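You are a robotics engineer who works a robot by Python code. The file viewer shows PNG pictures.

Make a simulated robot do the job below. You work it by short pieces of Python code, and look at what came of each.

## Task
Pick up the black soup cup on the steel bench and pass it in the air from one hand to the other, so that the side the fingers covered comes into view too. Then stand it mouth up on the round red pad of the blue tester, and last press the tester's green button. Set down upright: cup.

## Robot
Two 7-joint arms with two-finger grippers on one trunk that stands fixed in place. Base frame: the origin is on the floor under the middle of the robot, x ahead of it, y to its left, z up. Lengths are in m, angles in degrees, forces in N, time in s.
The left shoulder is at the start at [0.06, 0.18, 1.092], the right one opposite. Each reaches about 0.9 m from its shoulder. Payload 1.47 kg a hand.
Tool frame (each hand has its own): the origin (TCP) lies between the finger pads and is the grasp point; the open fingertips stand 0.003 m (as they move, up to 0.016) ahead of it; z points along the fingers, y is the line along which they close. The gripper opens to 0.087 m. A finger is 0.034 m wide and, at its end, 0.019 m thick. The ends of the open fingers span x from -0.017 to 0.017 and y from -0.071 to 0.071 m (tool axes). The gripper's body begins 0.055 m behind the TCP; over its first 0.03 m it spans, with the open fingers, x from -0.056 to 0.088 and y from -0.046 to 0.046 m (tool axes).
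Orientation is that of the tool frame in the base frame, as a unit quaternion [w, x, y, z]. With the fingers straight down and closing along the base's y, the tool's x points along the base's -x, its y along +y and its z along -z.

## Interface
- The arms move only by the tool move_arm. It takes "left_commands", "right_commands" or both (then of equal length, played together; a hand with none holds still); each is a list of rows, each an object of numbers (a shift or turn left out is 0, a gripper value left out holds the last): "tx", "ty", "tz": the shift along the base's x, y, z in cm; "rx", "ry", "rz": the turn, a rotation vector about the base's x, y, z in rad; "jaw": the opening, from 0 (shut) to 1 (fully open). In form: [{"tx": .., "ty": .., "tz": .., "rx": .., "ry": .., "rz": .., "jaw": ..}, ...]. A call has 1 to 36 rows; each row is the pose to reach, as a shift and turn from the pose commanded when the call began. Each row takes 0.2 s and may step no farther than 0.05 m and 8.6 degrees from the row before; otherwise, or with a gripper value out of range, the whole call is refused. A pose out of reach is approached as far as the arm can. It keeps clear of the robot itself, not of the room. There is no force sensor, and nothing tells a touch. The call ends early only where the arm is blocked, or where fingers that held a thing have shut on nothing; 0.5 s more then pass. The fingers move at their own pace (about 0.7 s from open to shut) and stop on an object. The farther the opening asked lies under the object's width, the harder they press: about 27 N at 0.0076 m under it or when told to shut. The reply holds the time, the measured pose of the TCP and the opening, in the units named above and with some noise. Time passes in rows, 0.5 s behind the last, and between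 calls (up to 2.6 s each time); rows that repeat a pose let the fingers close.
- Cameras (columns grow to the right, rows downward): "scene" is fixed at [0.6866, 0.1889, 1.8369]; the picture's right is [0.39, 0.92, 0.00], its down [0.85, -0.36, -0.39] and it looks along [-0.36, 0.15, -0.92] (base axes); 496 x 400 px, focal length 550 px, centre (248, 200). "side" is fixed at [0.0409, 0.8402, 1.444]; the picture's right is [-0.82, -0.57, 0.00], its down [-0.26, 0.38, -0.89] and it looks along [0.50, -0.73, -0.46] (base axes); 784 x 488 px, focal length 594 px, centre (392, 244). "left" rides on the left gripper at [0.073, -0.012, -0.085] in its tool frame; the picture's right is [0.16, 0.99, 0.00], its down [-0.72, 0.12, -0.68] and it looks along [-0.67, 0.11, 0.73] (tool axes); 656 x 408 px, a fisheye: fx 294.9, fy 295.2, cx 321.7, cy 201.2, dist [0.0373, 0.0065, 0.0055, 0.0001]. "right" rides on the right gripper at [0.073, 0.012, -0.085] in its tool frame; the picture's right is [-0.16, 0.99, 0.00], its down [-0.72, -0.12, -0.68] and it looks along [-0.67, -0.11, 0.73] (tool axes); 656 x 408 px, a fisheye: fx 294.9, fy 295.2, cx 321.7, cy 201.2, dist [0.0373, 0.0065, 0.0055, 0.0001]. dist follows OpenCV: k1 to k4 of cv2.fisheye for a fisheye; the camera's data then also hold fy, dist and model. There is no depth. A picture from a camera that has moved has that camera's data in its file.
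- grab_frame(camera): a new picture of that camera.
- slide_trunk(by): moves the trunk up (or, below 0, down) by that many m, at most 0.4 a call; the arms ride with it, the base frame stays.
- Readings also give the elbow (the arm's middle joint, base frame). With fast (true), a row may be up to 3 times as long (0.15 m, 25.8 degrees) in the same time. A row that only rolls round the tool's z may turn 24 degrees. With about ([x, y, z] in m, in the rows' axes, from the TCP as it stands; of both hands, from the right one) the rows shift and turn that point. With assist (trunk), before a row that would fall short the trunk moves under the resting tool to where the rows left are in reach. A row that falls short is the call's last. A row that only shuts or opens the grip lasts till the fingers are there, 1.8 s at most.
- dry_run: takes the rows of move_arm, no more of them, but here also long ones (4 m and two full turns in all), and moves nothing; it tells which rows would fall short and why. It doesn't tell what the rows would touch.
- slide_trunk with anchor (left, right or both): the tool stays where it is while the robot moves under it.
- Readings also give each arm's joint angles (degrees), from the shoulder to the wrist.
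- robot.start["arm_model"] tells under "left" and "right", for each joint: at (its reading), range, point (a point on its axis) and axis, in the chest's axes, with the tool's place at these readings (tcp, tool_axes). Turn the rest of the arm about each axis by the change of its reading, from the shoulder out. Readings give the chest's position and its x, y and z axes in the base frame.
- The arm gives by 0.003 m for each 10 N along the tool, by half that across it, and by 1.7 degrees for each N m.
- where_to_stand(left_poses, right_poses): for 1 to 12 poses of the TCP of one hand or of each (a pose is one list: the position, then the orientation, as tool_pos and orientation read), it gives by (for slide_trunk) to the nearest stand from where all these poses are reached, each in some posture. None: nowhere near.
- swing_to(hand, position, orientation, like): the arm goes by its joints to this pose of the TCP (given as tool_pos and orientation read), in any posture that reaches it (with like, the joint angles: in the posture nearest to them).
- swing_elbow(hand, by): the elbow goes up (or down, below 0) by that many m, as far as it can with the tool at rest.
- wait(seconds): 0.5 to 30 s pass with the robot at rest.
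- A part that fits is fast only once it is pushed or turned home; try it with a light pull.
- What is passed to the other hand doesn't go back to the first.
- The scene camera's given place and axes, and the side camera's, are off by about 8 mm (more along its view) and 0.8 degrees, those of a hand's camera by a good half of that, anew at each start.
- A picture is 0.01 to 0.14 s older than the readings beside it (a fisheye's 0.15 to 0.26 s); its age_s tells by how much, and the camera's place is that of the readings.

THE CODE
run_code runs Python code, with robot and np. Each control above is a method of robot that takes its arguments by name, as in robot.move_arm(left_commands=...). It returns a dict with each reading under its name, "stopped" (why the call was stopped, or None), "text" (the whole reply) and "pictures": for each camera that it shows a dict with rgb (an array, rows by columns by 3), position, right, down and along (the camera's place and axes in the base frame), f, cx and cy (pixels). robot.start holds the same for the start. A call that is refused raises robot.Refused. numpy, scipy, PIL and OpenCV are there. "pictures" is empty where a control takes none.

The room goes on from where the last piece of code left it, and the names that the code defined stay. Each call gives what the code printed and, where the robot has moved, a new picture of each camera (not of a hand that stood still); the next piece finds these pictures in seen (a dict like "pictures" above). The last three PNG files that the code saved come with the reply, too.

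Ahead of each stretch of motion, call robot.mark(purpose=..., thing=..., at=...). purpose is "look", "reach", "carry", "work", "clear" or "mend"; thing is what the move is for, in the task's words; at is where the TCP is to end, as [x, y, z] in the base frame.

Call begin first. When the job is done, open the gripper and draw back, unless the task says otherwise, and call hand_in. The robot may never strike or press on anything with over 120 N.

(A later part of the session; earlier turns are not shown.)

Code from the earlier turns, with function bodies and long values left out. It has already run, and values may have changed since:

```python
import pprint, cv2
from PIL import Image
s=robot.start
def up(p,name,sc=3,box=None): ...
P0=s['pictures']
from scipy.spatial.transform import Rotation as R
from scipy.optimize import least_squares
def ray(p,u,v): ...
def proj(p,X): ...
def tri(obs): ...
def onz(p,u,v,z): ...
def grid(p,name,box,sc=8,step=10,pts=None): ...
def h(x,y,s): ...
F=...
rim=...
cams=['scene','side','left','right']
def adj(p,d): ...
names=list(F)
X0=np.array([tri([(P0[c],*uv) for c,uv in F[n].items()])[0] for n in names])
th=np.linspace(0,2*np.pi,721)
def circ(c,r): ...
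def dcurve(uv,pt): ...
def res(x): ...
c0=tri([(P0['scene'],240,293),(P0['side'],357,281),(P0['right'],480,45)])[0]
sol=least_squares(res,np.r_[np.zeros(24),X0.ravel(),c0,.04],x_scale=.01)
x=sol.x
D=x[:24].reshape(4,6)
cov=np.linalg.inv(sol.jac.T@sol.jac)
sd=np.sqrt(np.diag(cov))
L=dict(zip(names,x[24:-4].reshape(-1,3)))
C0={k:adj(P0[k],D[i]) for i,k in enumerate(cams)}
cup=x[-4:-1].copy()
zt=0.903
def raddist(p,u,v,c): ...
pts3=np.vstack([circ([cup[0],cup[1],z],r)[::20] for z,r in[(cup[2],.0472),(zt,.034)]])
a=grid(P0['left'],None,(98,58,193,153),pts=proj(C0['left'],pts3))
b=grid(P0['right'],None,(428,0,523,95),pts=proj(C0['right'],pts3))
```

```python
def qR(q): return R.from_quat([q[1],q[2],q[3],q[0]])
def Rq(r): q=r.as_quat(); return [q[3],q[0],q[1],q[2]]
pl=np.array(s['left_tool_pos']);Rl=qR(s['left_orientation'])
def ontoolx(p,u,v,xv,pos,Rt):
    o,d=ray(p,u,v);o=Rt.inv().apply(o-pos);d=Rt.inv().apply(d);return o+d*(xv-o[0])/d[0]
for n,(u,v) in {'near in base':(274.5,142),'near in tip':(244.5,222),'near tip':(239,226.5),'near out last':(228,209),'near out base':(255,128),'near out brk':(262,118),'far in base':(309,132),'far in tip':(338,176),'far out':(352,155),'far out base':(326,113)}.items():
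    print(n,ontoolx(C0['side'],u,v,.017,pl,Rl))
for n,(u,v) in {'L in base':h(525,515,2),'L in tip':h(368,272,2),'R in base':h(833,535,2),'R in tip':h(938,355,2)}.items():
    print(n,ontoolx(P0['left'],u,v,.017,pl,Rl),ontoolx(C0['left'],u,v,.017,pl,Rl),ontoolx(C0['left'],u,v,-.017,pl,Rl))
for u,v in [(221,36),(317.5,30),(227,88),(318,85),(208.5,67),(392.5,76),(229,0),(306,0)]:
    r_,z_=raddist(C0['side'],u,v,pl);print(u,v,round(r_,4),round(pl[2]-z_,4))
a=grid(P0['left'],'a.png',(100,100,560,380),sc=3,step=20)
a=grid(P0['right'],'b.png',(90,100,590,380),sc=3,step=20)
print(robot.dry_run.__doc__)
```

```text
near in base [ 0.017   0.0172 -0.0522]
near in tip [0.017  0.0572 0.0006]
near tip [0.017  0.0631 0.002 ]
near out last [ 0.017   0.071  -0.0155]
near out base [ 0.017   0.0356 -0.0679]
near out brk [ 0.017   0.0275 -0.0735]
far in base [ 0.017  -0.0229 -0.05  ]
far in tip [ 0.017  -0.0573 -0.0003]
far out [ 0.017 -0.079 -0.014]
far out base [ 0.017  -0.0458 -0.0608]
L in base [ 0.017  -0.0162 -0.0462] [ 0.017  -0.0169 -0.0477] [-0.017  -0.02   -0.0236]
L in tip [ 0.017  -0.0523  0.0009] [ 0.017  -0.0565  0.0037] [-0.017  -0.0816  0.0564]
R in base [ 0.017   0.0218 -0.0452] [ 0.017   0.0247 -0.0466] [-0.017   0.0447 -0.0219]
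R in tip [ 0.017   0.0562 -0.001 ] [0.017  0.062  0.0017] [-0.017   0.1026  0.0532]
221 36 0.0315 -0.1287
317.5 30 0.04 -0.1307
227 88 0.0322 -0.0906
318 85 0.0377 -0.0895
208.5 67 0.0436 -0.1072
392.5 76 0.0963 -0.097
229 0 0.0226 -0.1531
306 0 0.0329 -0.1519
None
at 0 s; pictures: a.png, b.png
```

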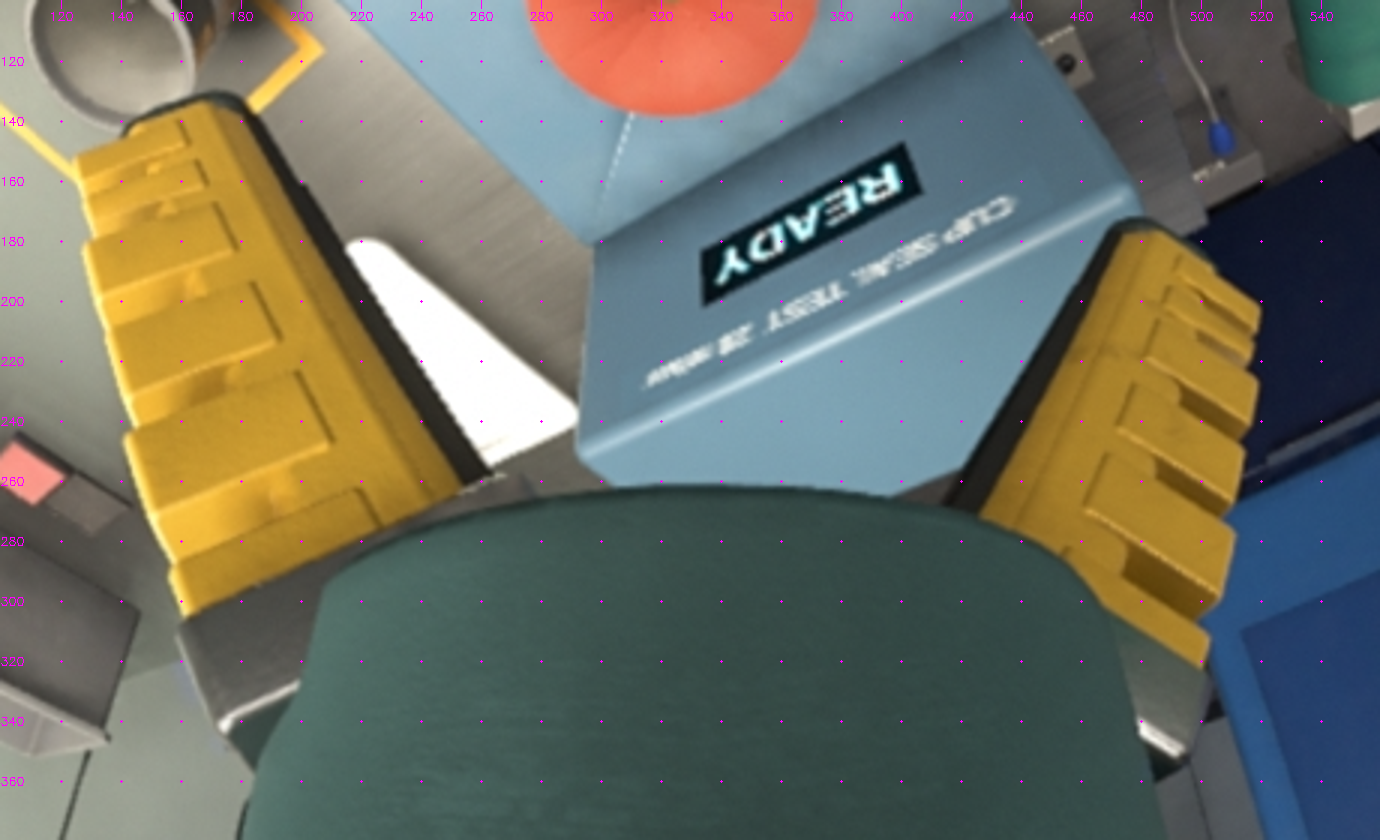

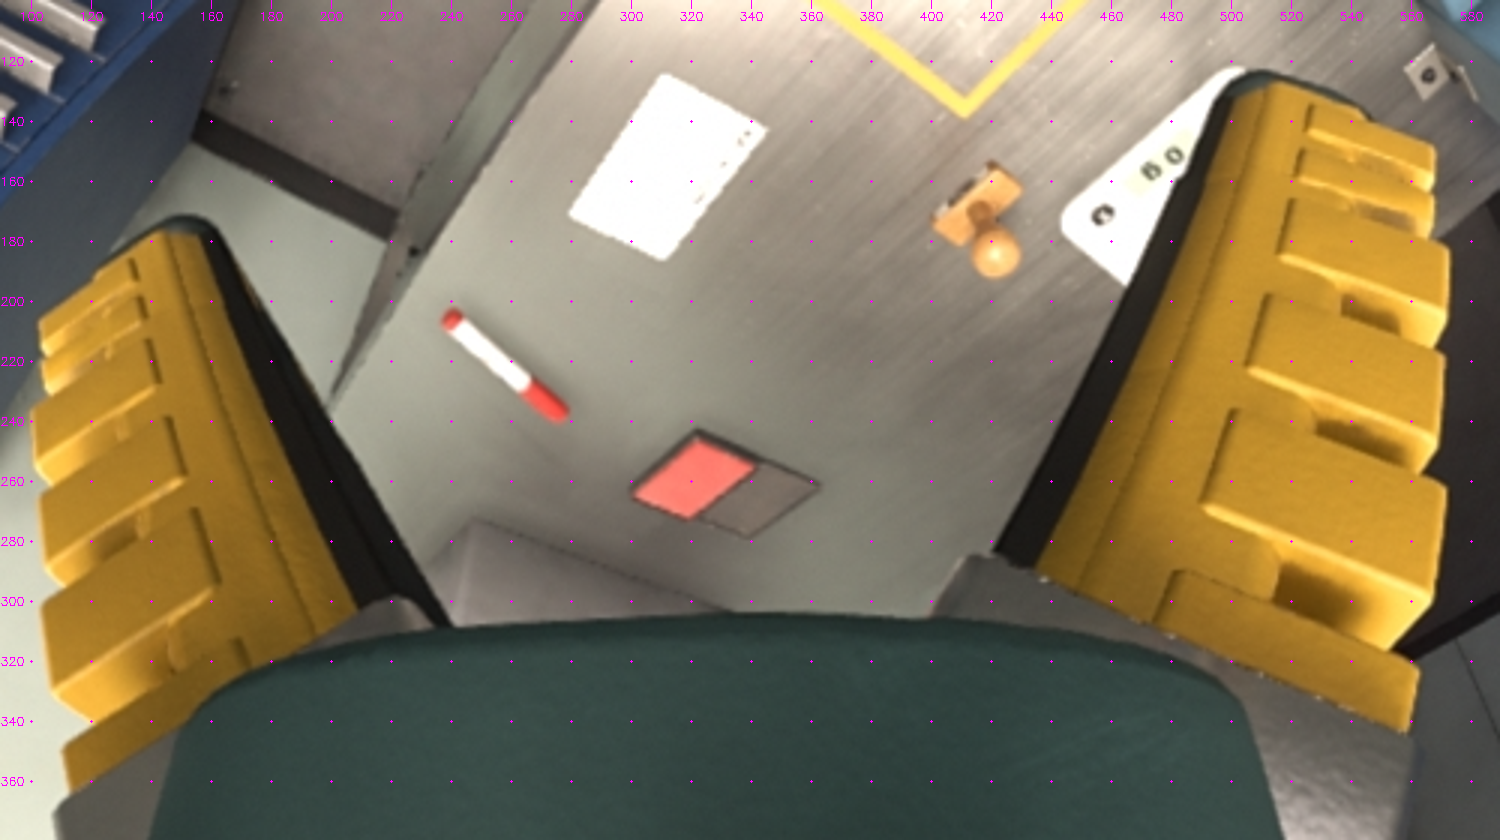

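```python
from scipy.spatial.transform import Slerp
R0=qR([0,0,1,0])
def ori(psi,al,lean=0): return R.from_euler('z',psi,degrees=True)*R.from_euler('x',al,degrees=True)*R.from_euler('y',lean,degrees=True)*R0
def evec(psi): return np.array([-np.sin(np.radians(psi)),np.cos(np.radians(psi)),0])
cmd={'left':[np.array(s['left_tool_pos']),R0,1.0],'right':[np.array(s['right_tool_pos']),R0,1.0]}
def row(hand,p,r,j=None):
    d=(np.array(p)-cmd[hand][0])*100;rv=(r*cmd[hand][1].inv()).as_rotvec()
    o=dict(tx=float(d[0]),ty=float(d[1]),tz=float(d[2]),rx=float(rv[0]),ry=float(rv[1]),rz=float(rv[2]))
    if j is not None:o['jaw']=float(j)
    return o
Z=np.array([0,0,1.])
for psi in (0,25):
  for al in (9,):
    e=evec(psi);gR=cup-e*.0413-Z*.012;H=np.array([.47,.26,1.125])
    hR=H-e*.0413-Z*.012;hL=H+e*.0413-Z*.012
    oR=ori(psi,al);oL=ori(psi,-al)
    zL=oL.apply([0,0,1]);zR=oR.apply([0,0,1])
    rr=[row('right',gR-zR*.06,oR,.45),row('right',gR,oR,.1),row('right',hR,oR),row('right',hR,oR)]
    ll=[row('left',*cmd['left']),row('left',*cmd['left']),row('left',hL-zL*.06,oL,.35),row('left',hL,oL)]
    r=robot.dry_run(left_commands=ll,right_commands=rr);print(psi,al,r)
```

```text
0 9 {'stopped': None, 'text': 'every row is in reach', 'every row is in reach': '', 'pictures': {}}
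25 9 {'stopped': None, 'text': 'every row is in reach', 'every row is in reach': '', 'pictures': {}}
at 0 s; pictures: scene, side
```

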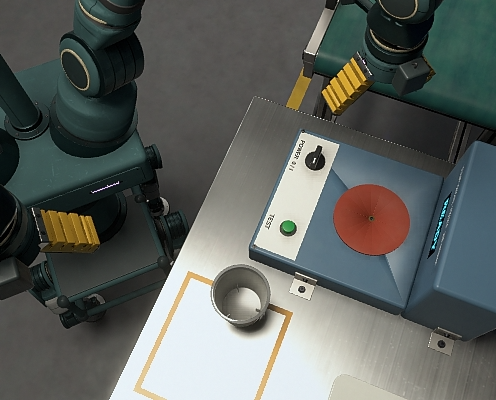

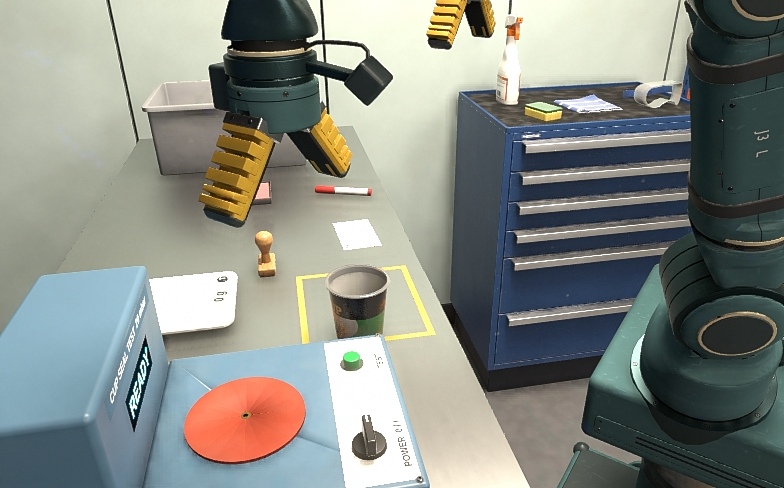

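```python
def test(psi,al,sh,H=np.array([.47,.26,1.125])):
    e=evec(psi);gR=cup-e*.0413-Z*.012
    hR=H-e*.0413-Z*.012;hL=H+e*(.0413-sh)-Z*.012
    oR=ori(psi,al);oL=ori(psi,-al)
    zL=oL.apply([0,0,1]);zR=oR.apply([0,0,1])
    rr=[row('right',gR-zR*.06,oR,.45),row('right',gR,oR,.1),row('right',hR,oR),row('right',hR,oR),row('right',hR,oR)]
    ll=[row('left',*cmd['left']),row('left',*cmd['left']),row('left',*cmd['left']),row('left',hL-zL*.06,oL,.35),row('left',hL,oL)]
    return robot.dry_run(left_commands=ll,right_commands=rr)['text']
for psi in (0,25,40):
    for sh in (.01,.02,.03,.04,.06):
        print(psi,sh,test(psi,9,sh))
psi=25;e=evec(psi);oL=ori(psi,-9)
pL=L['pad']+Z*(.095-.012)+e*.0413
print(robot.dry_run(left_commands=[row('left',[.455,.3,1.113],oL),row('left',pL+Z*.05,oL),row('left',pL,oL),row('left',pL+Z*.07,oL),row('left',L['btn']+Z*.1,ori(25,0)),row('left',L['btn']+Z*.01,ori(25,0))])['text'])
```

```text
0 0.01 every row is in reach
0 0.02 every row is in reach
0 0.03 every row is in reach
0 0.04 every row is in reach
0 0.06 left hand would fall short: row 4, 5 (row 4: the arm would meet the other arm; short by 0.027 m and 1.0 degrees; another posture of the arm reaches the last pose; with assist the robot looks for a place from which the rows are in reach)
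25 0.01 every row is in reach
25 0.02 every row is in reach
25 0.03 every row is in reach
25 0.04 every row is in reach
25 0.06 left hand would fall short: row 4, 5 (row 4: the arm would meet the other arm; short by 0.026 m and 2.0 degrees; another posture of the arm reaches the last pose; with assist the robot looks for a place from which the rows are in reach)
40 0.01 every row is in reach
40 0.02 every row is in reach
40 0.03 every row is in reach
40 0.04 every row is in reach
40 0.06 left hand would fall short: row 4, 5 (row 4: the arm would meet the other arm; short by 0.027 m and 4.0 degrees; another posture of the arm reaches the last pose; with assist the robot looks for a place from which the rows are in reach)
every row is in reach
at 0 s; pictures: scene, side
```

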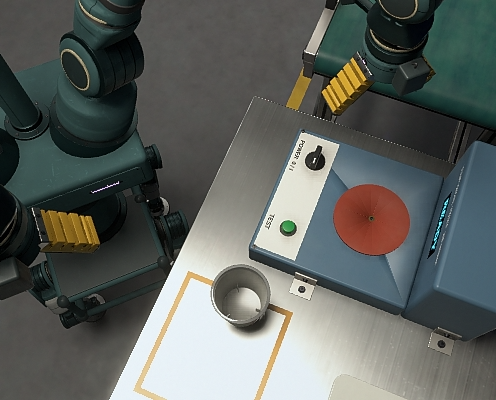

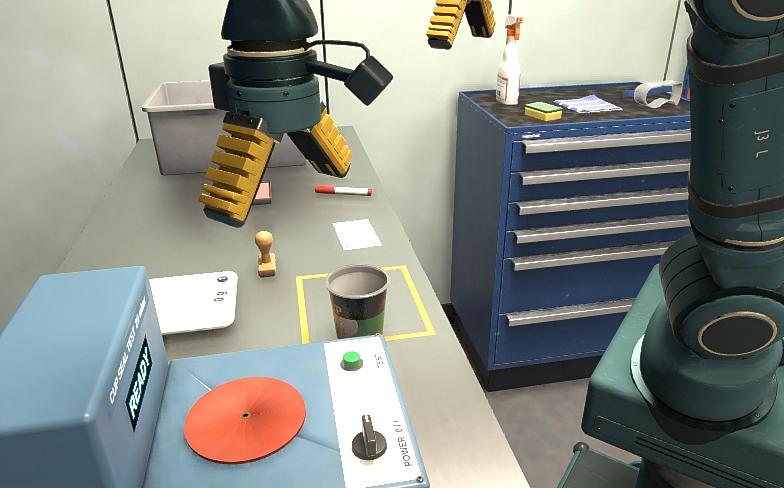

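```python
from math import comb
def bez(P,t):
    n=len(P)-1;return sum(comb(n,i)*(1-t)**(n-i)*t**i*np.array(P[i]) for i in range(n+1))
def seg(start,ctrl,r1,n,j1=None,jspan=(0,1),rspan=(0,1)):
    p0,r0,j0=start;P=[p0]+list(ctrl)
    tt=np.linspace(0,1,400);pts=np.array([bez(P,t) for t in tt]);sl=np.r_[0,np.cumsum(np.linalg.norm(np.diff(pts,axis=0),axis=1))]
    rv=(r1*r0.inv()).as_rotvec();out=[]
    for i in range(1,n+1):
        u=.5-.5*np.cos(np.pi*i/n)
        p=bez(P,np.interp(u*sl[-1],sl,tt)) if sl[-1]>1e-9 else p0
        ur=np.clip((u-rspan[0])/(rspan[1]-rspan[0]),0,1)
        j=j0 if j1 is None else j0+(j1-j0)*np.clip((i/n-jspan[0])/(jspan[1]-jspan[0]),0,1)
        out.append([p,R.from_rotvec(rv*ur)*r0,j])
    return out
def go(left=None,right=None,dry=False):
    global last
    kw={};n=max(len(left or []),len(right or []))
    for hnd,w in(('left',left),('right',right)):
        if w: kw[hnd+'_commands']=[row(hnd,*q) for q in w+[w[-1]]*(n-len(w))]
    d=robot.dry_run(**kw)['text']
    if dry or d!='every row is in reach': print('DRY:',d);return None
    last=robot.move_arm(**kw)
    for hnd,w in(('left',left),('right',right)):
        if w:
            cmd[hnd]=list(w[-1])
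            print(hnd,'err mm',np.round((np.array(last[hnd+'_tool_pos'])-cmd[hnd][0])*1000,1),'deg',np.round(np.degrees((qR(last[hnd+'_orientation'])*cmd[hnd][1].inv()).as_rotvec()),2))
    print(last['text']);return last
psi=25;e=evec(psi);oR=ori(psi,9);oL=ori(psi,-9);zR=oR.apply([0,0,1]);zL=oL.apply([0,0,1])
gR=cup-e*.0413-Z*.012
pre=gR-zR*.055
robot.mark(purpose='reach',thing='black soup cup',at=gR.tolist())
go(right=seg(cmd['right'],[pre-zR*.13,pre],oR,13,.42,(0,.7)))
```

```text
right err mm [-0.1  0.3 -1.3] deg [-0.    0.23  0.05]
t: 3.0
left_tool_pos: [0.3842, 0.4974, 1.2451]
left_orientation: [0.0, 0.0, 1.0, 0.0]
left_grip_width: 0.0868
left_joint angles: [24.0, 0.4, -5.2, 84.1, -17.4, 85.7, -29.3]
left_elbow: [0.0962, 0.3234, 1.429]
right_tool_pos: [0.5192, 0.2069, 1.0389]
right_orientation: [-0.019, -0.216, 0.973, 0.077]
right_grip_width: 0.0381
right_joint angles: [-36.6, 54.8, 4.6, 72.6, -11.6, 63.9, 21.3]
right_elbow: [0.3137, -0.0585, 1.3266]
right joints allow a turn about the tool's z of: [190.0, -220.0]
trunk travel left (down, up): [-0.091, 0.139]
chest position: [0.0297, 0.0002, 1.0929]
chest axes: [[1.0, 0.0, 0.0001], [0.0, 1.0, 0.0], [-0.0001, 0.0, 1.0]]
at 3 s; pictures: scene, right, side
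```

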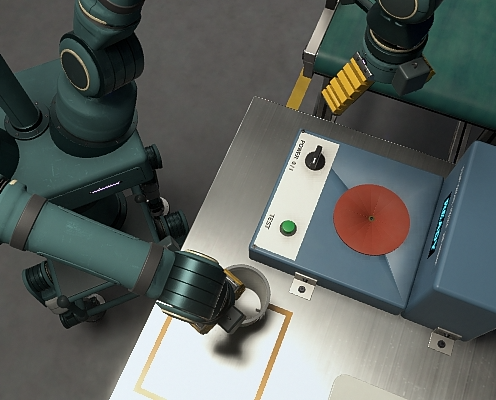

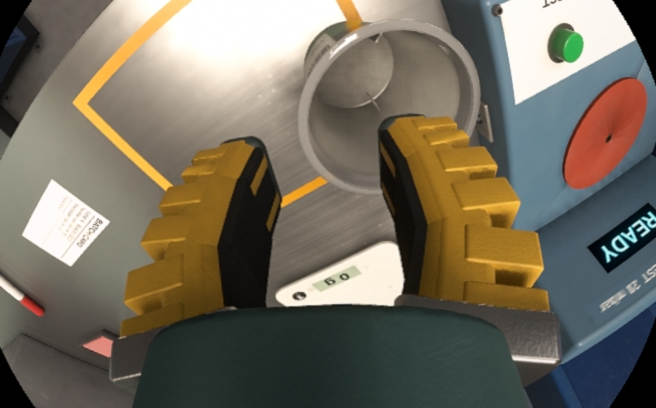

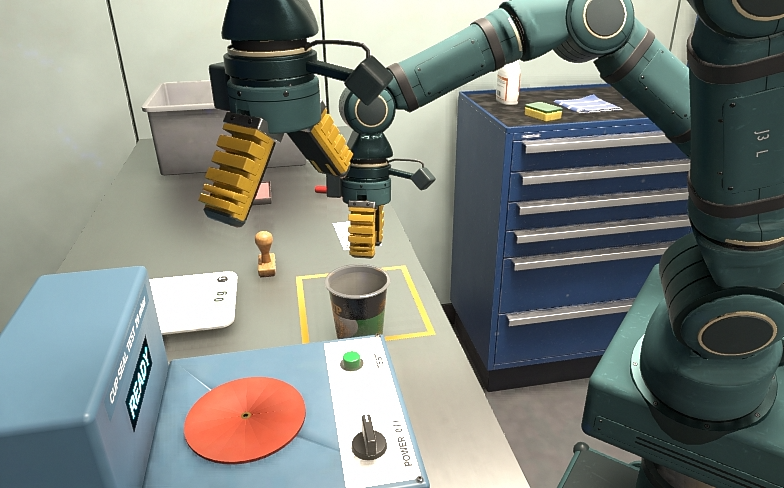

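```python
P1={k:robot.grab_frame(camera=k)['pictures'][k] for k in('right','side','scene')};S1=last
def handadj(p,Rt,d,Rref=R0):
    M=Rt*Rref.inv();return adj(p,np.r_[M.apply(d[:3]),M.apply(d[3:])])
c1=handadj(P1['right'],qR(S1['right_orientation']),D[3])
pts3=np.vstack([circ([cup[0],cup[1],z],r)[::20] for z,r in[(cup[2],.0472),(zt,.034)]]+[np.array(list(L.values()))])
grid(P1['right'],'a.png',(280,0,656,220),sc=4,step=20,pts=proj(c1,pts3))
grid(P1['right'],'b.png',(0,80,376,330),sc=4,step=20,pts=proj(c1,pts3))
pr=np.array(S1['right_tool_pos']);Rr=qR(S1['right_orientation'])
tp=pr+Rr.apply([[0,0,0],[.017,.025,.014],[-.017,.025,.014],[0,0,-.1925],[.036,0,-.07],[-.036,0,-.07]])
grid(P1['side'],'c.png',(310,80,450,345),sc=5,step=10,pts=proj(C0['side'],tp))
```

```text
at 3 s; pictures: a.png, b.png, c.png
```

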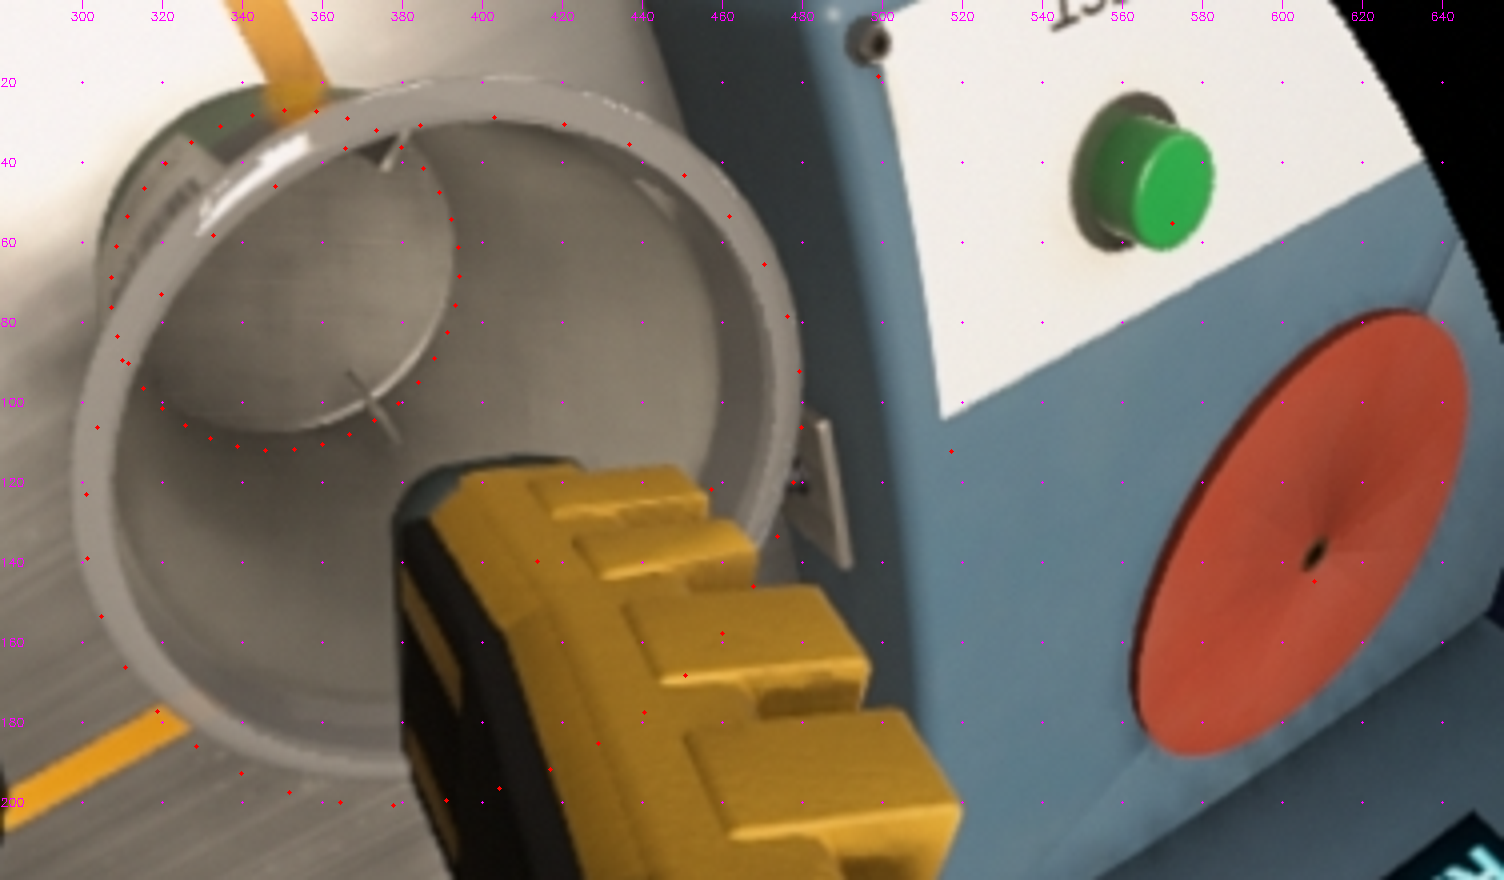

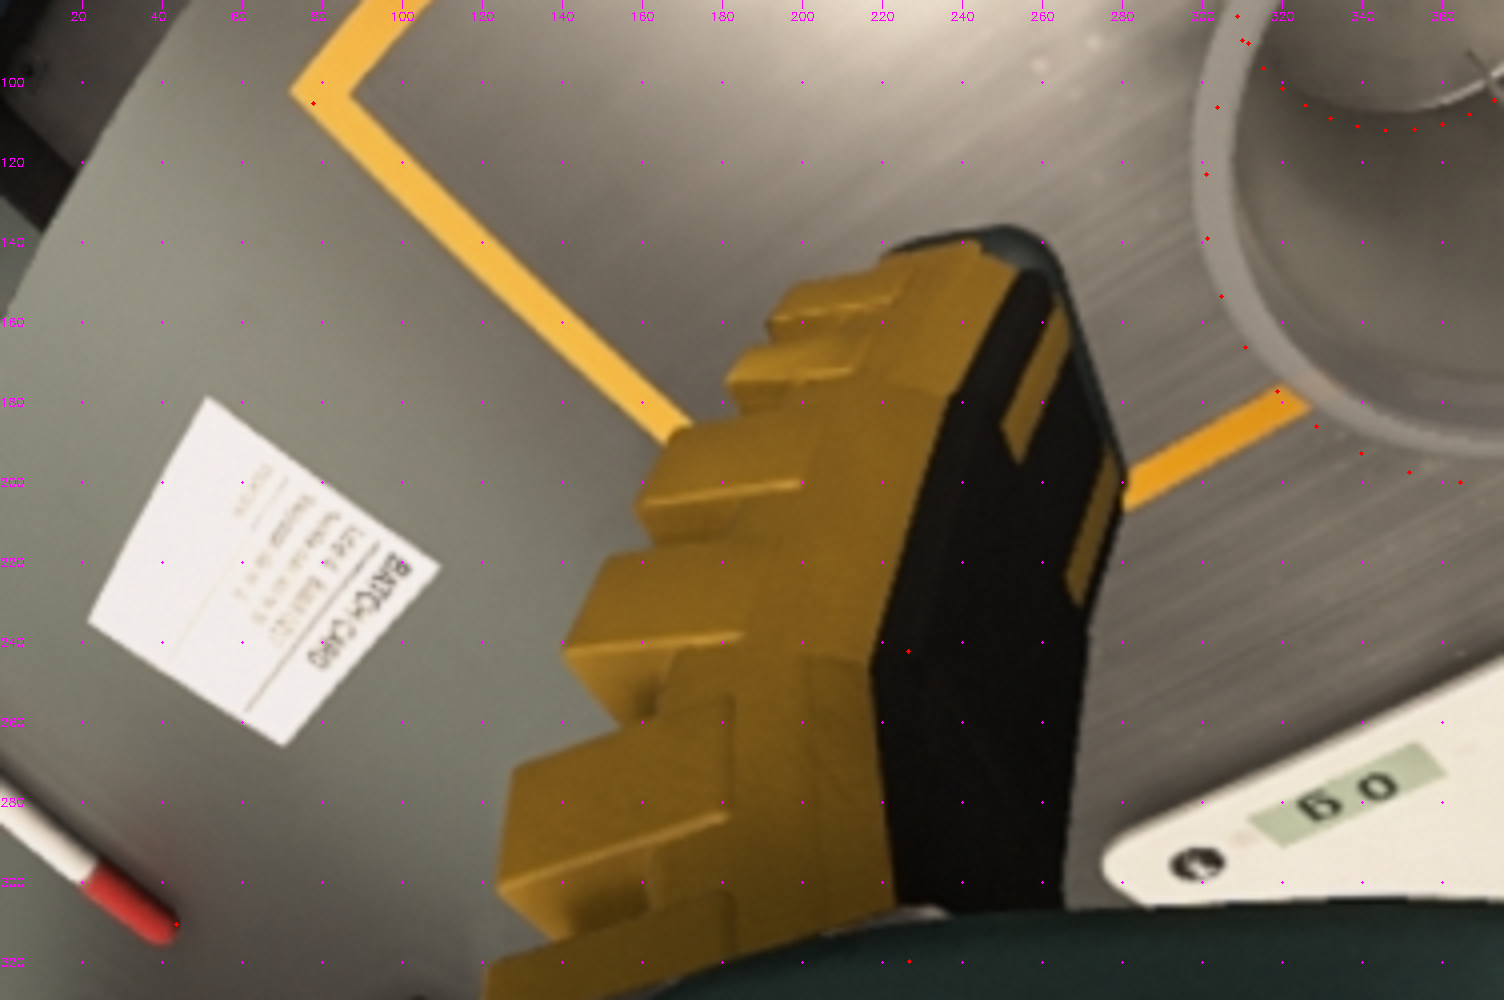

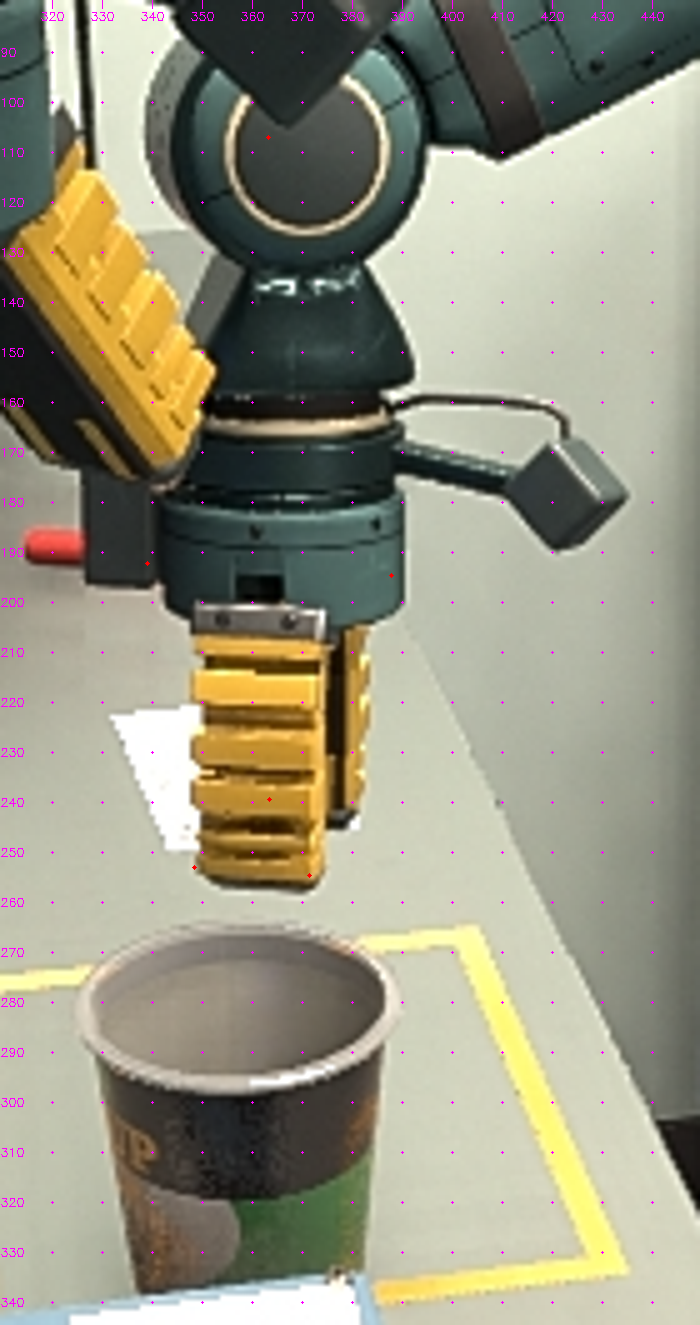

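```python
def g(x_,y_,box,sc): return (box[0]+x_/sc-.5,box[1]+y_/sc-.5)
views={'scene':(P0['scene'],0,None),'side':(P0['side'],1,None),'left':(P0['left'],2,R0),'right':(P0['right'],3,R0),'r1':(P1['right'],3,Rr)}
bA=(280,0);bB=(0,80)
F['pad']['r1']=g(1315,553,bA,4);F['btn']['r1']=g(1174,188,bA,4);F['screw1']['r1']=g(877,42,bA,4);F['wcorner']['r1']=g(942,421,bA,4);F['tC']['r1']=g(289,90,bB,4);F['pen2']['r1']=g(170,932,bB,4)
rim['r1']=[g(*q,bA,4) for q in[(71,480),(85,375),(150,240),(500,73),(620,98),(740,195),(802,380),(790,470),(85,590),(150,690),(250,753),(370,778),(390,85)]]
handobs=[('side',pr+Rr.apply([0,0,-.07]),(366,193),(.7,30)),('side',pl+Rl.apply([0,0,-.09]),(272.9,87),(1.3,30)),('side',pr+Rr.apply([0,.028,.015]),(361.5,256.5),(1,1.5)),
 ('side',pl+Rl.apply([.012,.06,.003]),(239,226.5),(5,2.5)),('side',pl+Rl.apply([.012,-.06,.003]),(340,176.5),(5,2.5))]
def camv(k,D,E=None):
    p,i,Rt=views[k];c=adj(p,D[i]) if Rt is None else handadj(p,Rt,D[i])
    return c if E is None or k not in E else adj(c,E[k])
def BA():
    global D,L,cupfit,E,sol
    hv=[k for k in views if views[k][2] is not None];nh=len(hv)*6
    def unpack(x): return x[:24].reshape(4,6),dict(zip(hv,x[24:24+nh].reshape(-1,6))),x[24+nh:-4].reshape(-1,3),x[-4:]
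    def res(x):
        D,E,X,c=unpack(x);C={k:camv(k,D,E) for k in views};r=[]
        for i in range(4):
            f=1 if i<2 else .55
            r+=list(D[i,:3]/(.006*f))+list(D[i,3:]/np.radians(.55*f))
        for k in hv: r+=list(E[k][:3]/.0006)+list(E[k][3:]/np.radians(.12))
        for n,Xi in zip(names,X):
            for k,uv in F[n].items(): r+=list((proj(C[k],Xi)[0]-uv)/(.7 if n not in('tower','pen1','pen2') else 2))
        for k,pts in rim.items():
            uv=proj(C[k],circ(c[:3],c[3]));r+=[dcurve(uv,np.array(pt))/.7 for pt in pts]
        for k,Xh,uv,sg in handobs: r+=list((proj(C[k],Xh)[0]-uv)/sg)
        z_=[X[names.index(n),2] for n in('tA','tB','tC','tD')];r+=list((z_-np.mean(z_))/.0005)
        r+=[(X[names.index('screw1'),2]-X[names.index('screw2'),2])/.0005,(X[names.index('bolt1'),2]-X[names.index('bolt2'),2])/.0005]
        return np.array(r)
    sol=least_squares(res,np.r_[D.ravel(),np.zeros(nh),np.array([L[n] for n in names]).ravel(),cup,.047],x_scale=.01,loss='soft_l1',f_scale=2)
    D,E,X,cupfit=unpack(sol.x);L=dict(zip(names,X));sd=np.sqrt(np.diag(np.linalg.inv(sol.jac.T@sol.jac)))
    print(D,sol.cost,len(sol.fun),np.abs(sol.fun).max())
    for n in names[:9]:print(n,L[n],unpack(sd)[2][names.index(n)])
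    print('rim',cupfit,sd[-4:]);print(np.round(sol.fun[-6-2*len(handobs):-6],1))
BA()
print('cup in tool',Rr.inv().apply(cupfit[:3]-pr))
```

```text
[[ 0.0133 -0.0039  0.0127 -0.0042  0.0028  0.0087]
 [ 0.0018 -0.0091 -0.0065  0.0027 -0.0006 -0.0019]
 [-0.0026 -0.001   0.0054 -0.0047 -0.0009  0.0016]
 [ 0.0096  0.     -0.0062 -0.0004  0.0019  0.0001]] 32.3760929582095 201 2.9182018266462095
pad [0.4617 0.5103 0.9656] [0.0019 0.0017 0.0023]
btn [0.4214 0.3699 0.9741] [0.0017 0.0018 0.0022]
tA [0.4076 0.1863 0.9034] [0.0017 0.0024 0.0028]
tB [0.5467 0.3265 0.9034] [0.0022 0.0021 0.0028]
tC [0.5623 0.0341 0.9036] [0.0021 0.0028 0.0028]
tD [0.7028 0.1749 0.9033] [0.0028 0.0026 0.0028]
screw1 [0.4288 0.3047 0.9645] [0.0016 0.0019 0.0023]
screw2 [0.2559 0.475  0.9643] [0.0019 0.002  0.0023]
wcorner [0.4783 0.3576 0.9627] [0.0018 0.0018 0.0023]
rim [0.5028 0.2497 0.9978 0.0473] [0.0017 0.0019 0.0021 0.0003]
[-0.5  0.1 -0.1 -0.  -0.1  0.   0.2 -0.6 -0.3  0.7]
cup in tool [-0.0034  0.0386  0.0478]
at 3 s; pictures: none, as the robot has not moved
```

```python
cup=cupfit[:3].copy();zt=.9034
gR=cup-e*.0413-Z*.012
robot.mark(purpose='reach',thing='black soup cup',at=gR.tolist())
w=seg(cmd['right'],[gR-zR*.035,gR],oR,6)
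w+=[[gR,oR,0.0]]
go(right=w)
```

```text
right err mm [-0.2 -2.6  0.6] deg [-0.11  0.21  0.05]
t: 5.3
left_tool_pos: [0.3843, 0.4975, 1.245]
left_orientation: [0.0, 0.0, 1.0, 0.0]
left_grip_width: 0.0868
left_joint angles: [24.0, 0.4, -5.2, 84.1, -17.4, 85.7, -29.3]
left_elbow: [0.0942, 0.3232, 1.4289]
right_tool_pos: [0.5201, 0.2096, 0.9864]
right_orientation: [-0.019, -0.216, 0.973, 0.076]
right_grip_width: 0.0002
right_joint angles: [-35.7, 58.8, 4.0, 74.4, -12.3, 58.1, 21.2]
right_elbow: [0.3243, -0.0486, 1.3045]
right joints allow a turn about the tool's z of: [190.0, -220.0]
trunk travel left (down, up): [-0.091, 0.139]
chest position: [0.0298, 0.0002, 1.0929]
chest axes: [[1.0, 0.0, 0.0], [0.0, 1.0, 0.0], [0.0, 0.0, 1.0]]
at 5 s; pictures: scene, right, side
```

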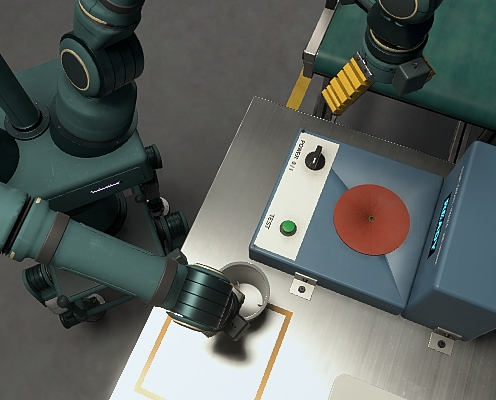

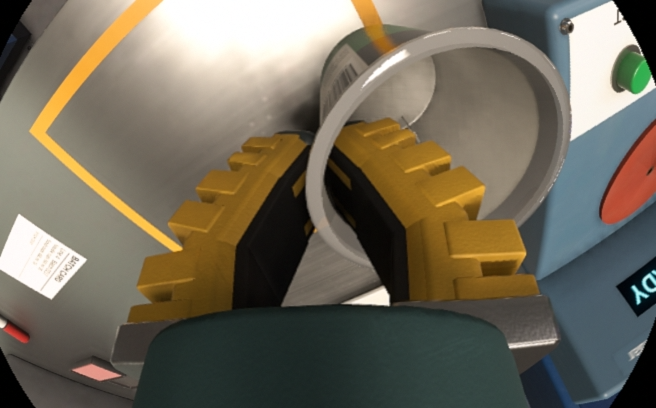

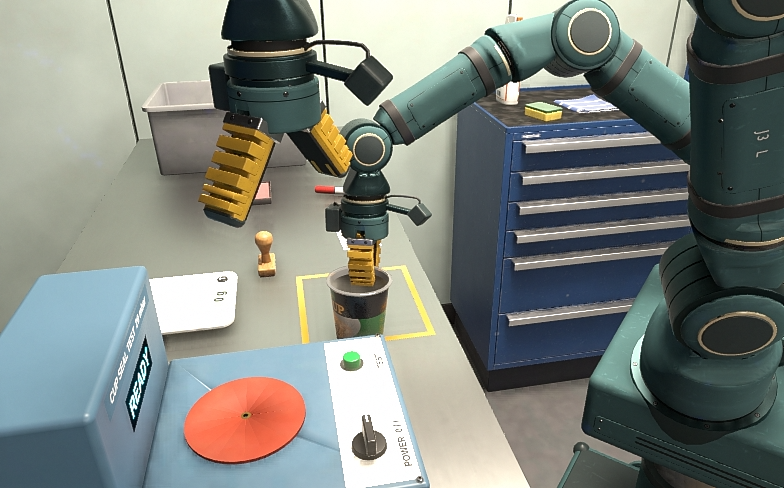

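```python
P2={k:robot.grab_frame(camera=k)['pictures'][k] for k in('right','side','scene','left')};S2=last
def cal(P,S):
    C={}
    for k in P:
        i=cams.index(k);C[k]=adj(P[k],D[i]) if i<2 else handadj(P[k],qR(S[k+'_orientation']),D[i])
    return C
C2=cal(P2,S2)
pts3=np.vstack([circ([cup[0],cup[1],z],r)[::20] for z,r in[(cup[2],.0472),(zt,.034)]])
grid(P2['right'],'a.png',(220,0,600,320),sc=4,step=20,pts=proj(C2['right'],pts3))
a=grid(P2['scene'],None,(195,245,290,340),pts=proj(C2['scene'],pts3));b=grid(P2['side'],None,(312,255,407,350),pts=proj(C2['side'],pts3))
Image.fromarray(np.hstack([a,b])).save('b.png')
a=grid(P2['left'],'c.png',(98,58,193,153),pts=proj(C2['left'],pts3))
```

```text
at 5 s; pictures: a.png, b.png, c.png
```

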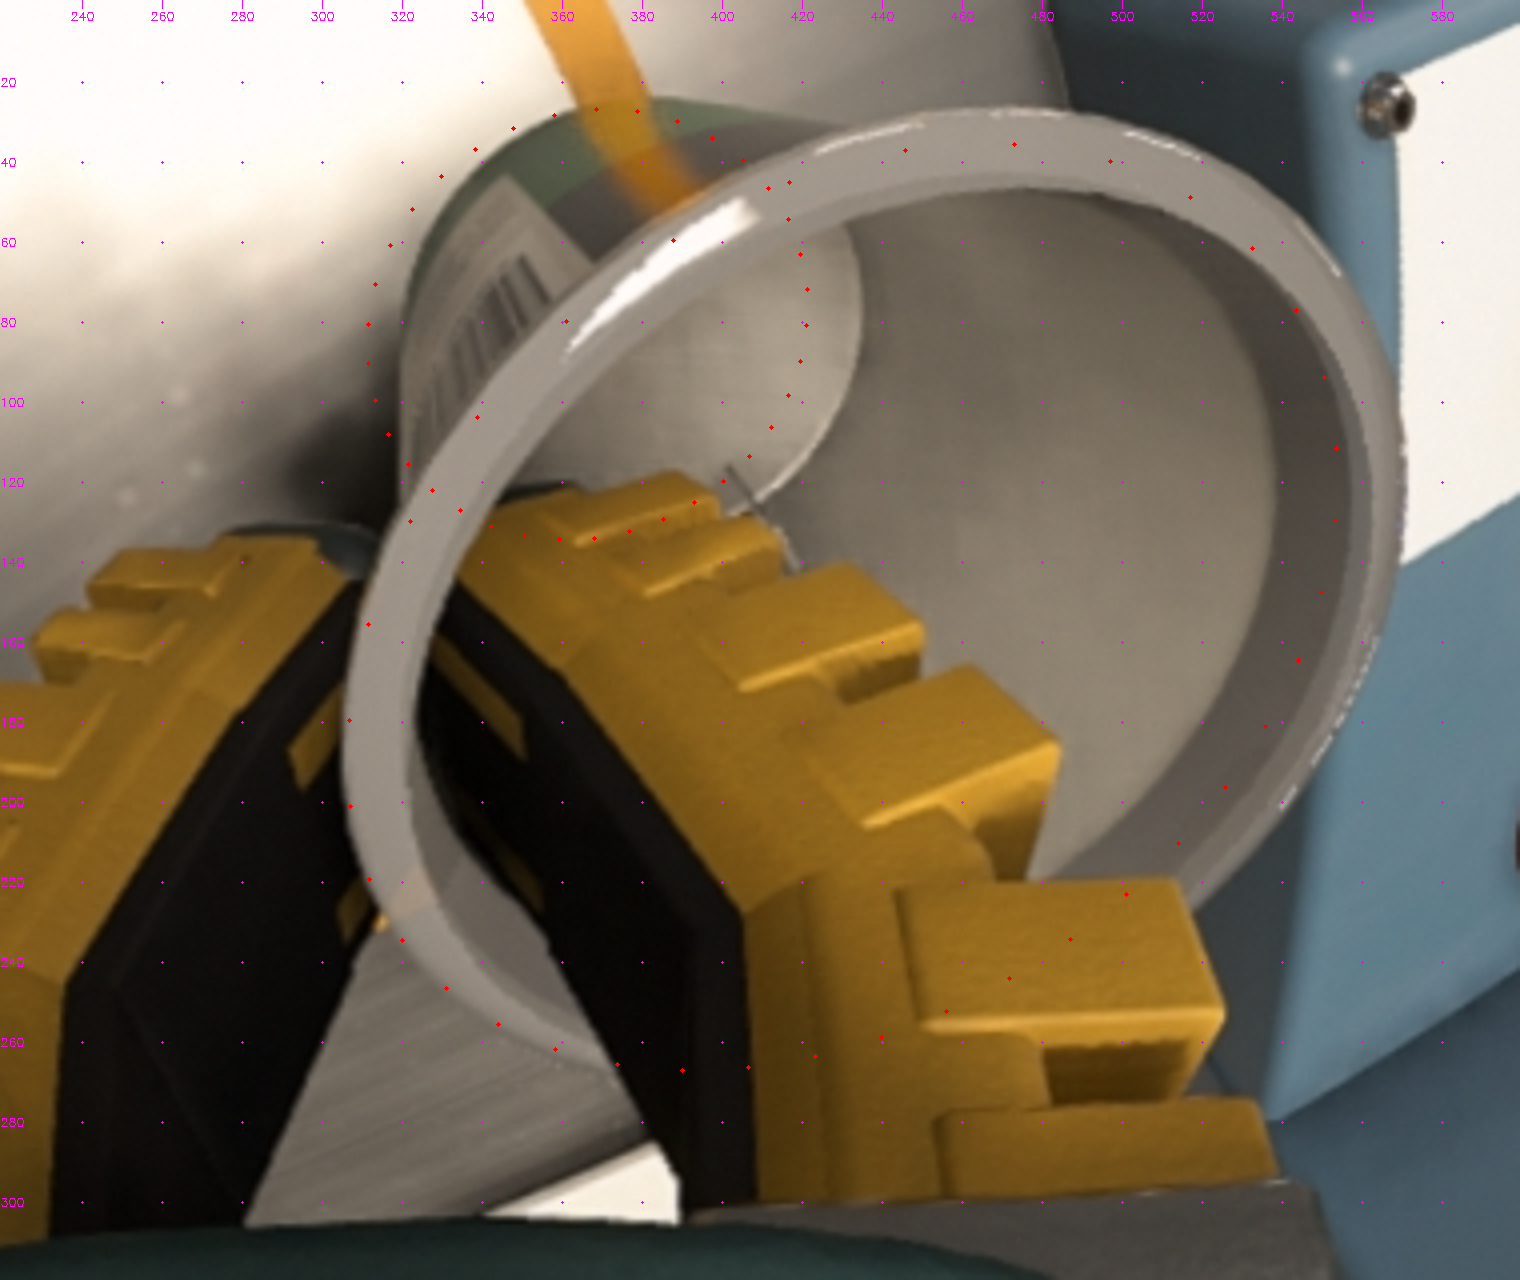

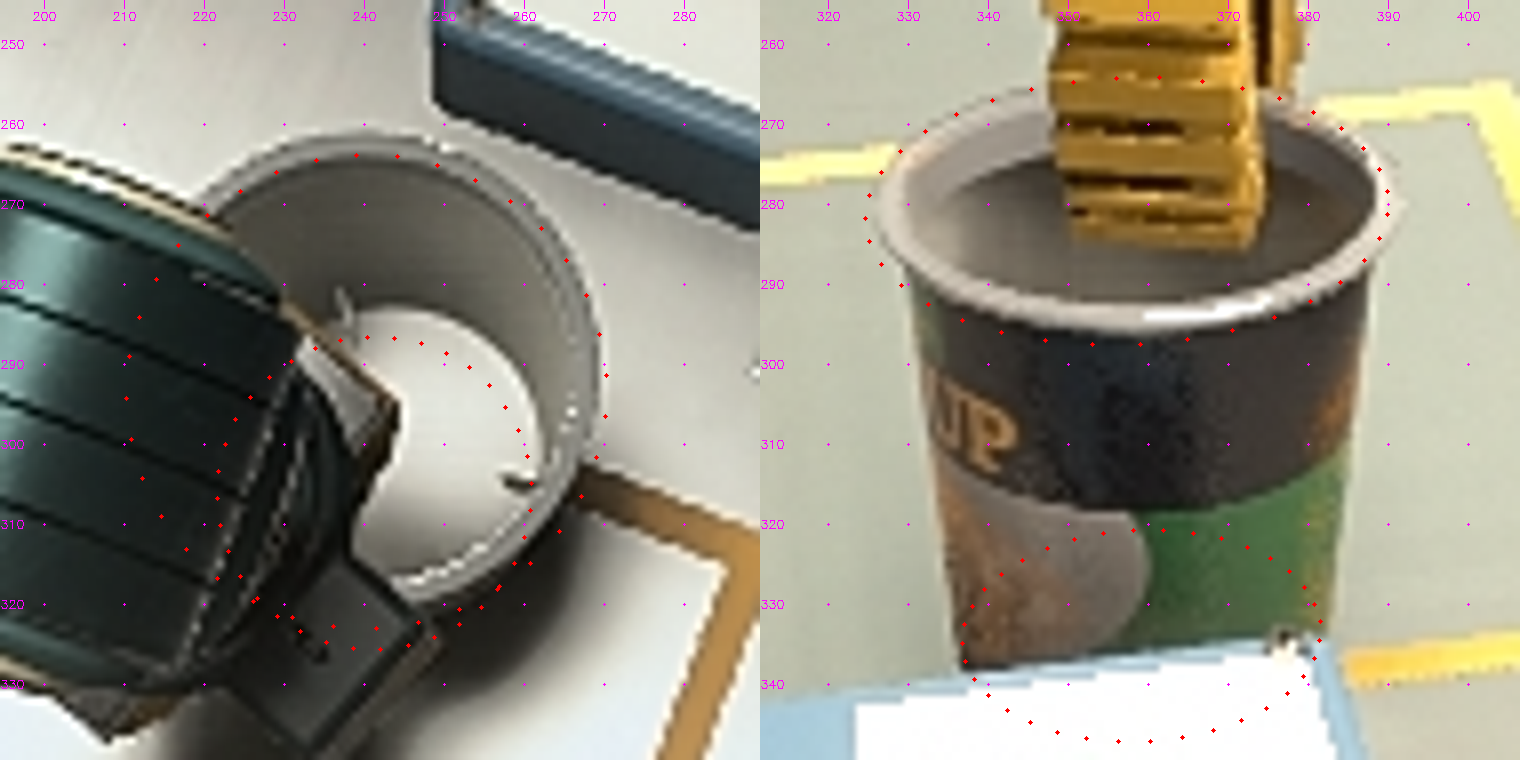

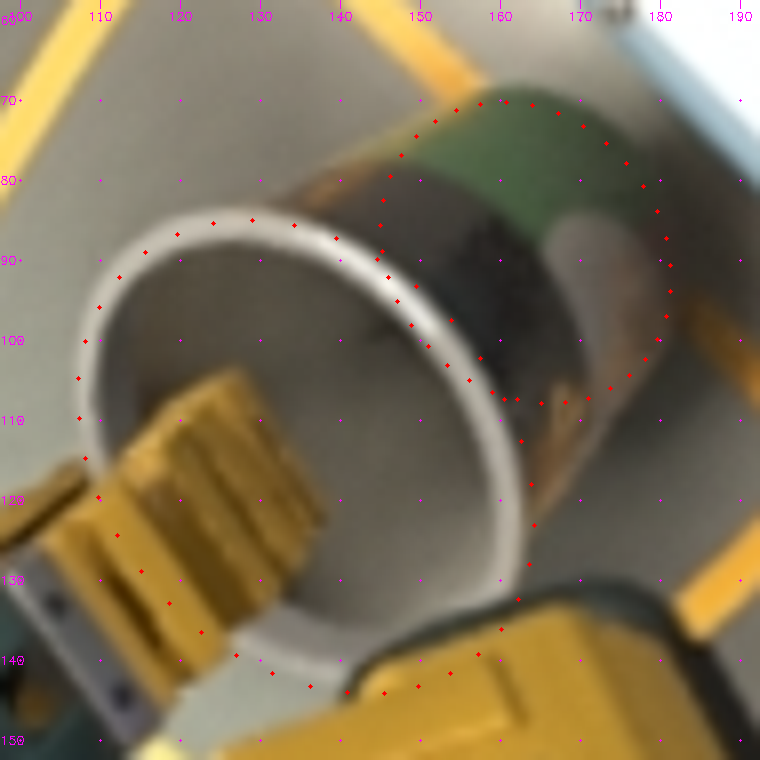

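```python
RR=.0473;HC=.0944
def cupR(t): return R.from_rotvec([t[0],t[1],0])
def cuppts(c,t,dz,r): return c+cupR(t).apply(circ([0,0,dz],r))
def wallr(dz): return .0345+(HC+dz)*.0955
def fitcup(C,rimo,wall={},c0=None):
    def res(x):
        r=[];ax=cupR(x[3:]).apply(Z)
        for k,pts in rimo.items():
            uv=proj(C[k],cuppts(x[:3],x[3:],0,RR));r+=[dcurve(uv,np.array(p))/(.6 if np.linalg.norm(C[k]['position']-x[:3])>.25 else 2) for p in pts]
        for k,pts in wall.items():
            for u,v in pts:
                o,d=ray(C[k],u,v);M=cupR(x[3:]).inv();o=M.apply(o-x[:3]);d=M.apply(d)
                t0=-(o[:2]@d[:2])/(d[:2]@d[:2]);q=o+np.outer(t0+np.linspace(-.04,.04,161),d)
                r.append((np.hypot(q[:,0],q[:,1])-wallr(q[:,2])).min()/.001)
        return r
    so=least_squares(res,np.r_[c0,0,0],x_scale=.01);print('cup',so.x[:3],'tilt',np.degrees(so.x[3:]),'res',np.round(so.fun,1));return so.x[:3],so.x[3:]
b=(220,0)
ro={'right':[g(*q,b,4) for q in[(342,740),(362,585),(480,385),(640,232),(820,136),(1000,105),(1200,146),(1340,272),(1407,480),(1380,650),(1290,805),(380,925),(480,1025),(580,1075)]],
'side':[(326.3,280),(392,279.5),(359,296),(340,293),(378,292),(340,267.5)],'scene':[(241,260.6),(269.8,289),(222,267),(261,269),(260,312)],'left':[(107,105),(127,83.2),(163,122),(114,87.5),(150,92.7)]}
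cc,ct=fitcup(C2,ro,{'side':[(331.3,300),(334.6,320),(336.3,337),(387.3,300),(384.3,320),(383,330)]},cup)
print(R.from_euler('z',-25,degrees=True).apply(np.r_[np.degrees(ct),0]))
p2=np.array(S2['right_tool_pos']);R2=qR(S2['right_orientation'])
print('in tool',R2.inv().apply(cc-p2),R2.inv().apply(cupR(ct).apply(Z)))
```

```text
cup [0.4995 0.2493 1.0015] tilt [ 2.5793 -0.3874] res [ 1.7  2.2  0.6  0.1 -0.1 -0.6 -0.4 -0.2  1.6  2.5  2.   2.9  2.   1.9  0.2 -0.3  1.6  1.6 -0.4 -1.8  1.2  0.7  0.   1.2 -0.3 -1.8  0.8  1.7  0.
  2.8  0.5 -0.5  0.2  0.9  0.6  0.8]
[ 2.1739 -1.4411  0.    ]
in tool [ 0.002   0.0465 -0.0079] [ 0.0293  0.1186 -0.9925]
at 5 s; pictures: none, as the robot has not moved
```

```python
H=np.array([.475,.265,1.125])
oR=ori(psi,7);oL=ori(psi,-7);zR=oR.apply(Z);zL=oL.apply(Z)
hR=H-e*.044-Z*.013;hL=H+e*.043-Z*.013
preL=hL-zL*.06
robot.mark(purpose='carry',thing='black soup cup',at=hR.tolist())
wr=seg(cmd['right'],[gR+Z*.09,hR],oR,11)
wl=seg(cmd['left'],[preL-zL*.06+e*.03,preL],oL,12,.36,(0,.6))
go(left=wl,right=wr)
```

```text
left err mm [-0.6 -0.5 -0.6] deg [-0.04  0.   -0.24]
right err mm [-0.4  0.1 -0.7] deg [ 0.08 -0.12 -0.  ]
t: 8.1
left_tool_pos: [0.4531, 0.3101, 1.171]
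left_orientation: [0.013, -0.214, 0.975, -0.06]
left_grip_width: 0.0326
left_joint angles: [12.6, 2.4, 5.4, 103.5, -14.3, 69.9, 21.5]
left_elbow: [0.1108, 0.3105, 1.4294]
right_tool_pos: [0.4932, 0.2252, 1.1113]
right_orientation: [-0.012, -0.216, 0.974, 0.06]
right_grip_width: 0.0002
right_joint angles: [-41.9, 51.5, 4.4, 67.9, -11.5, 73.0, 25.1]
right_elbow: [0.2867, -0.0508, 1.349]
left joints allow a turn about the tool's z of: [190.0, -50.0]
right joints allow a turn about the tool's z of: [180.0, -220.0]
trunk travel left (down, up): [-0.091, 0.139]
chest position: [0.0298, 0.0002, 1.0929]
chest axes: [[1.0, 0.0, 0.0], [0.0, 1.0, 0.0], [0.0, 0.0, 1.0]]
at 8 s; pictures: scene, right, left, side
```

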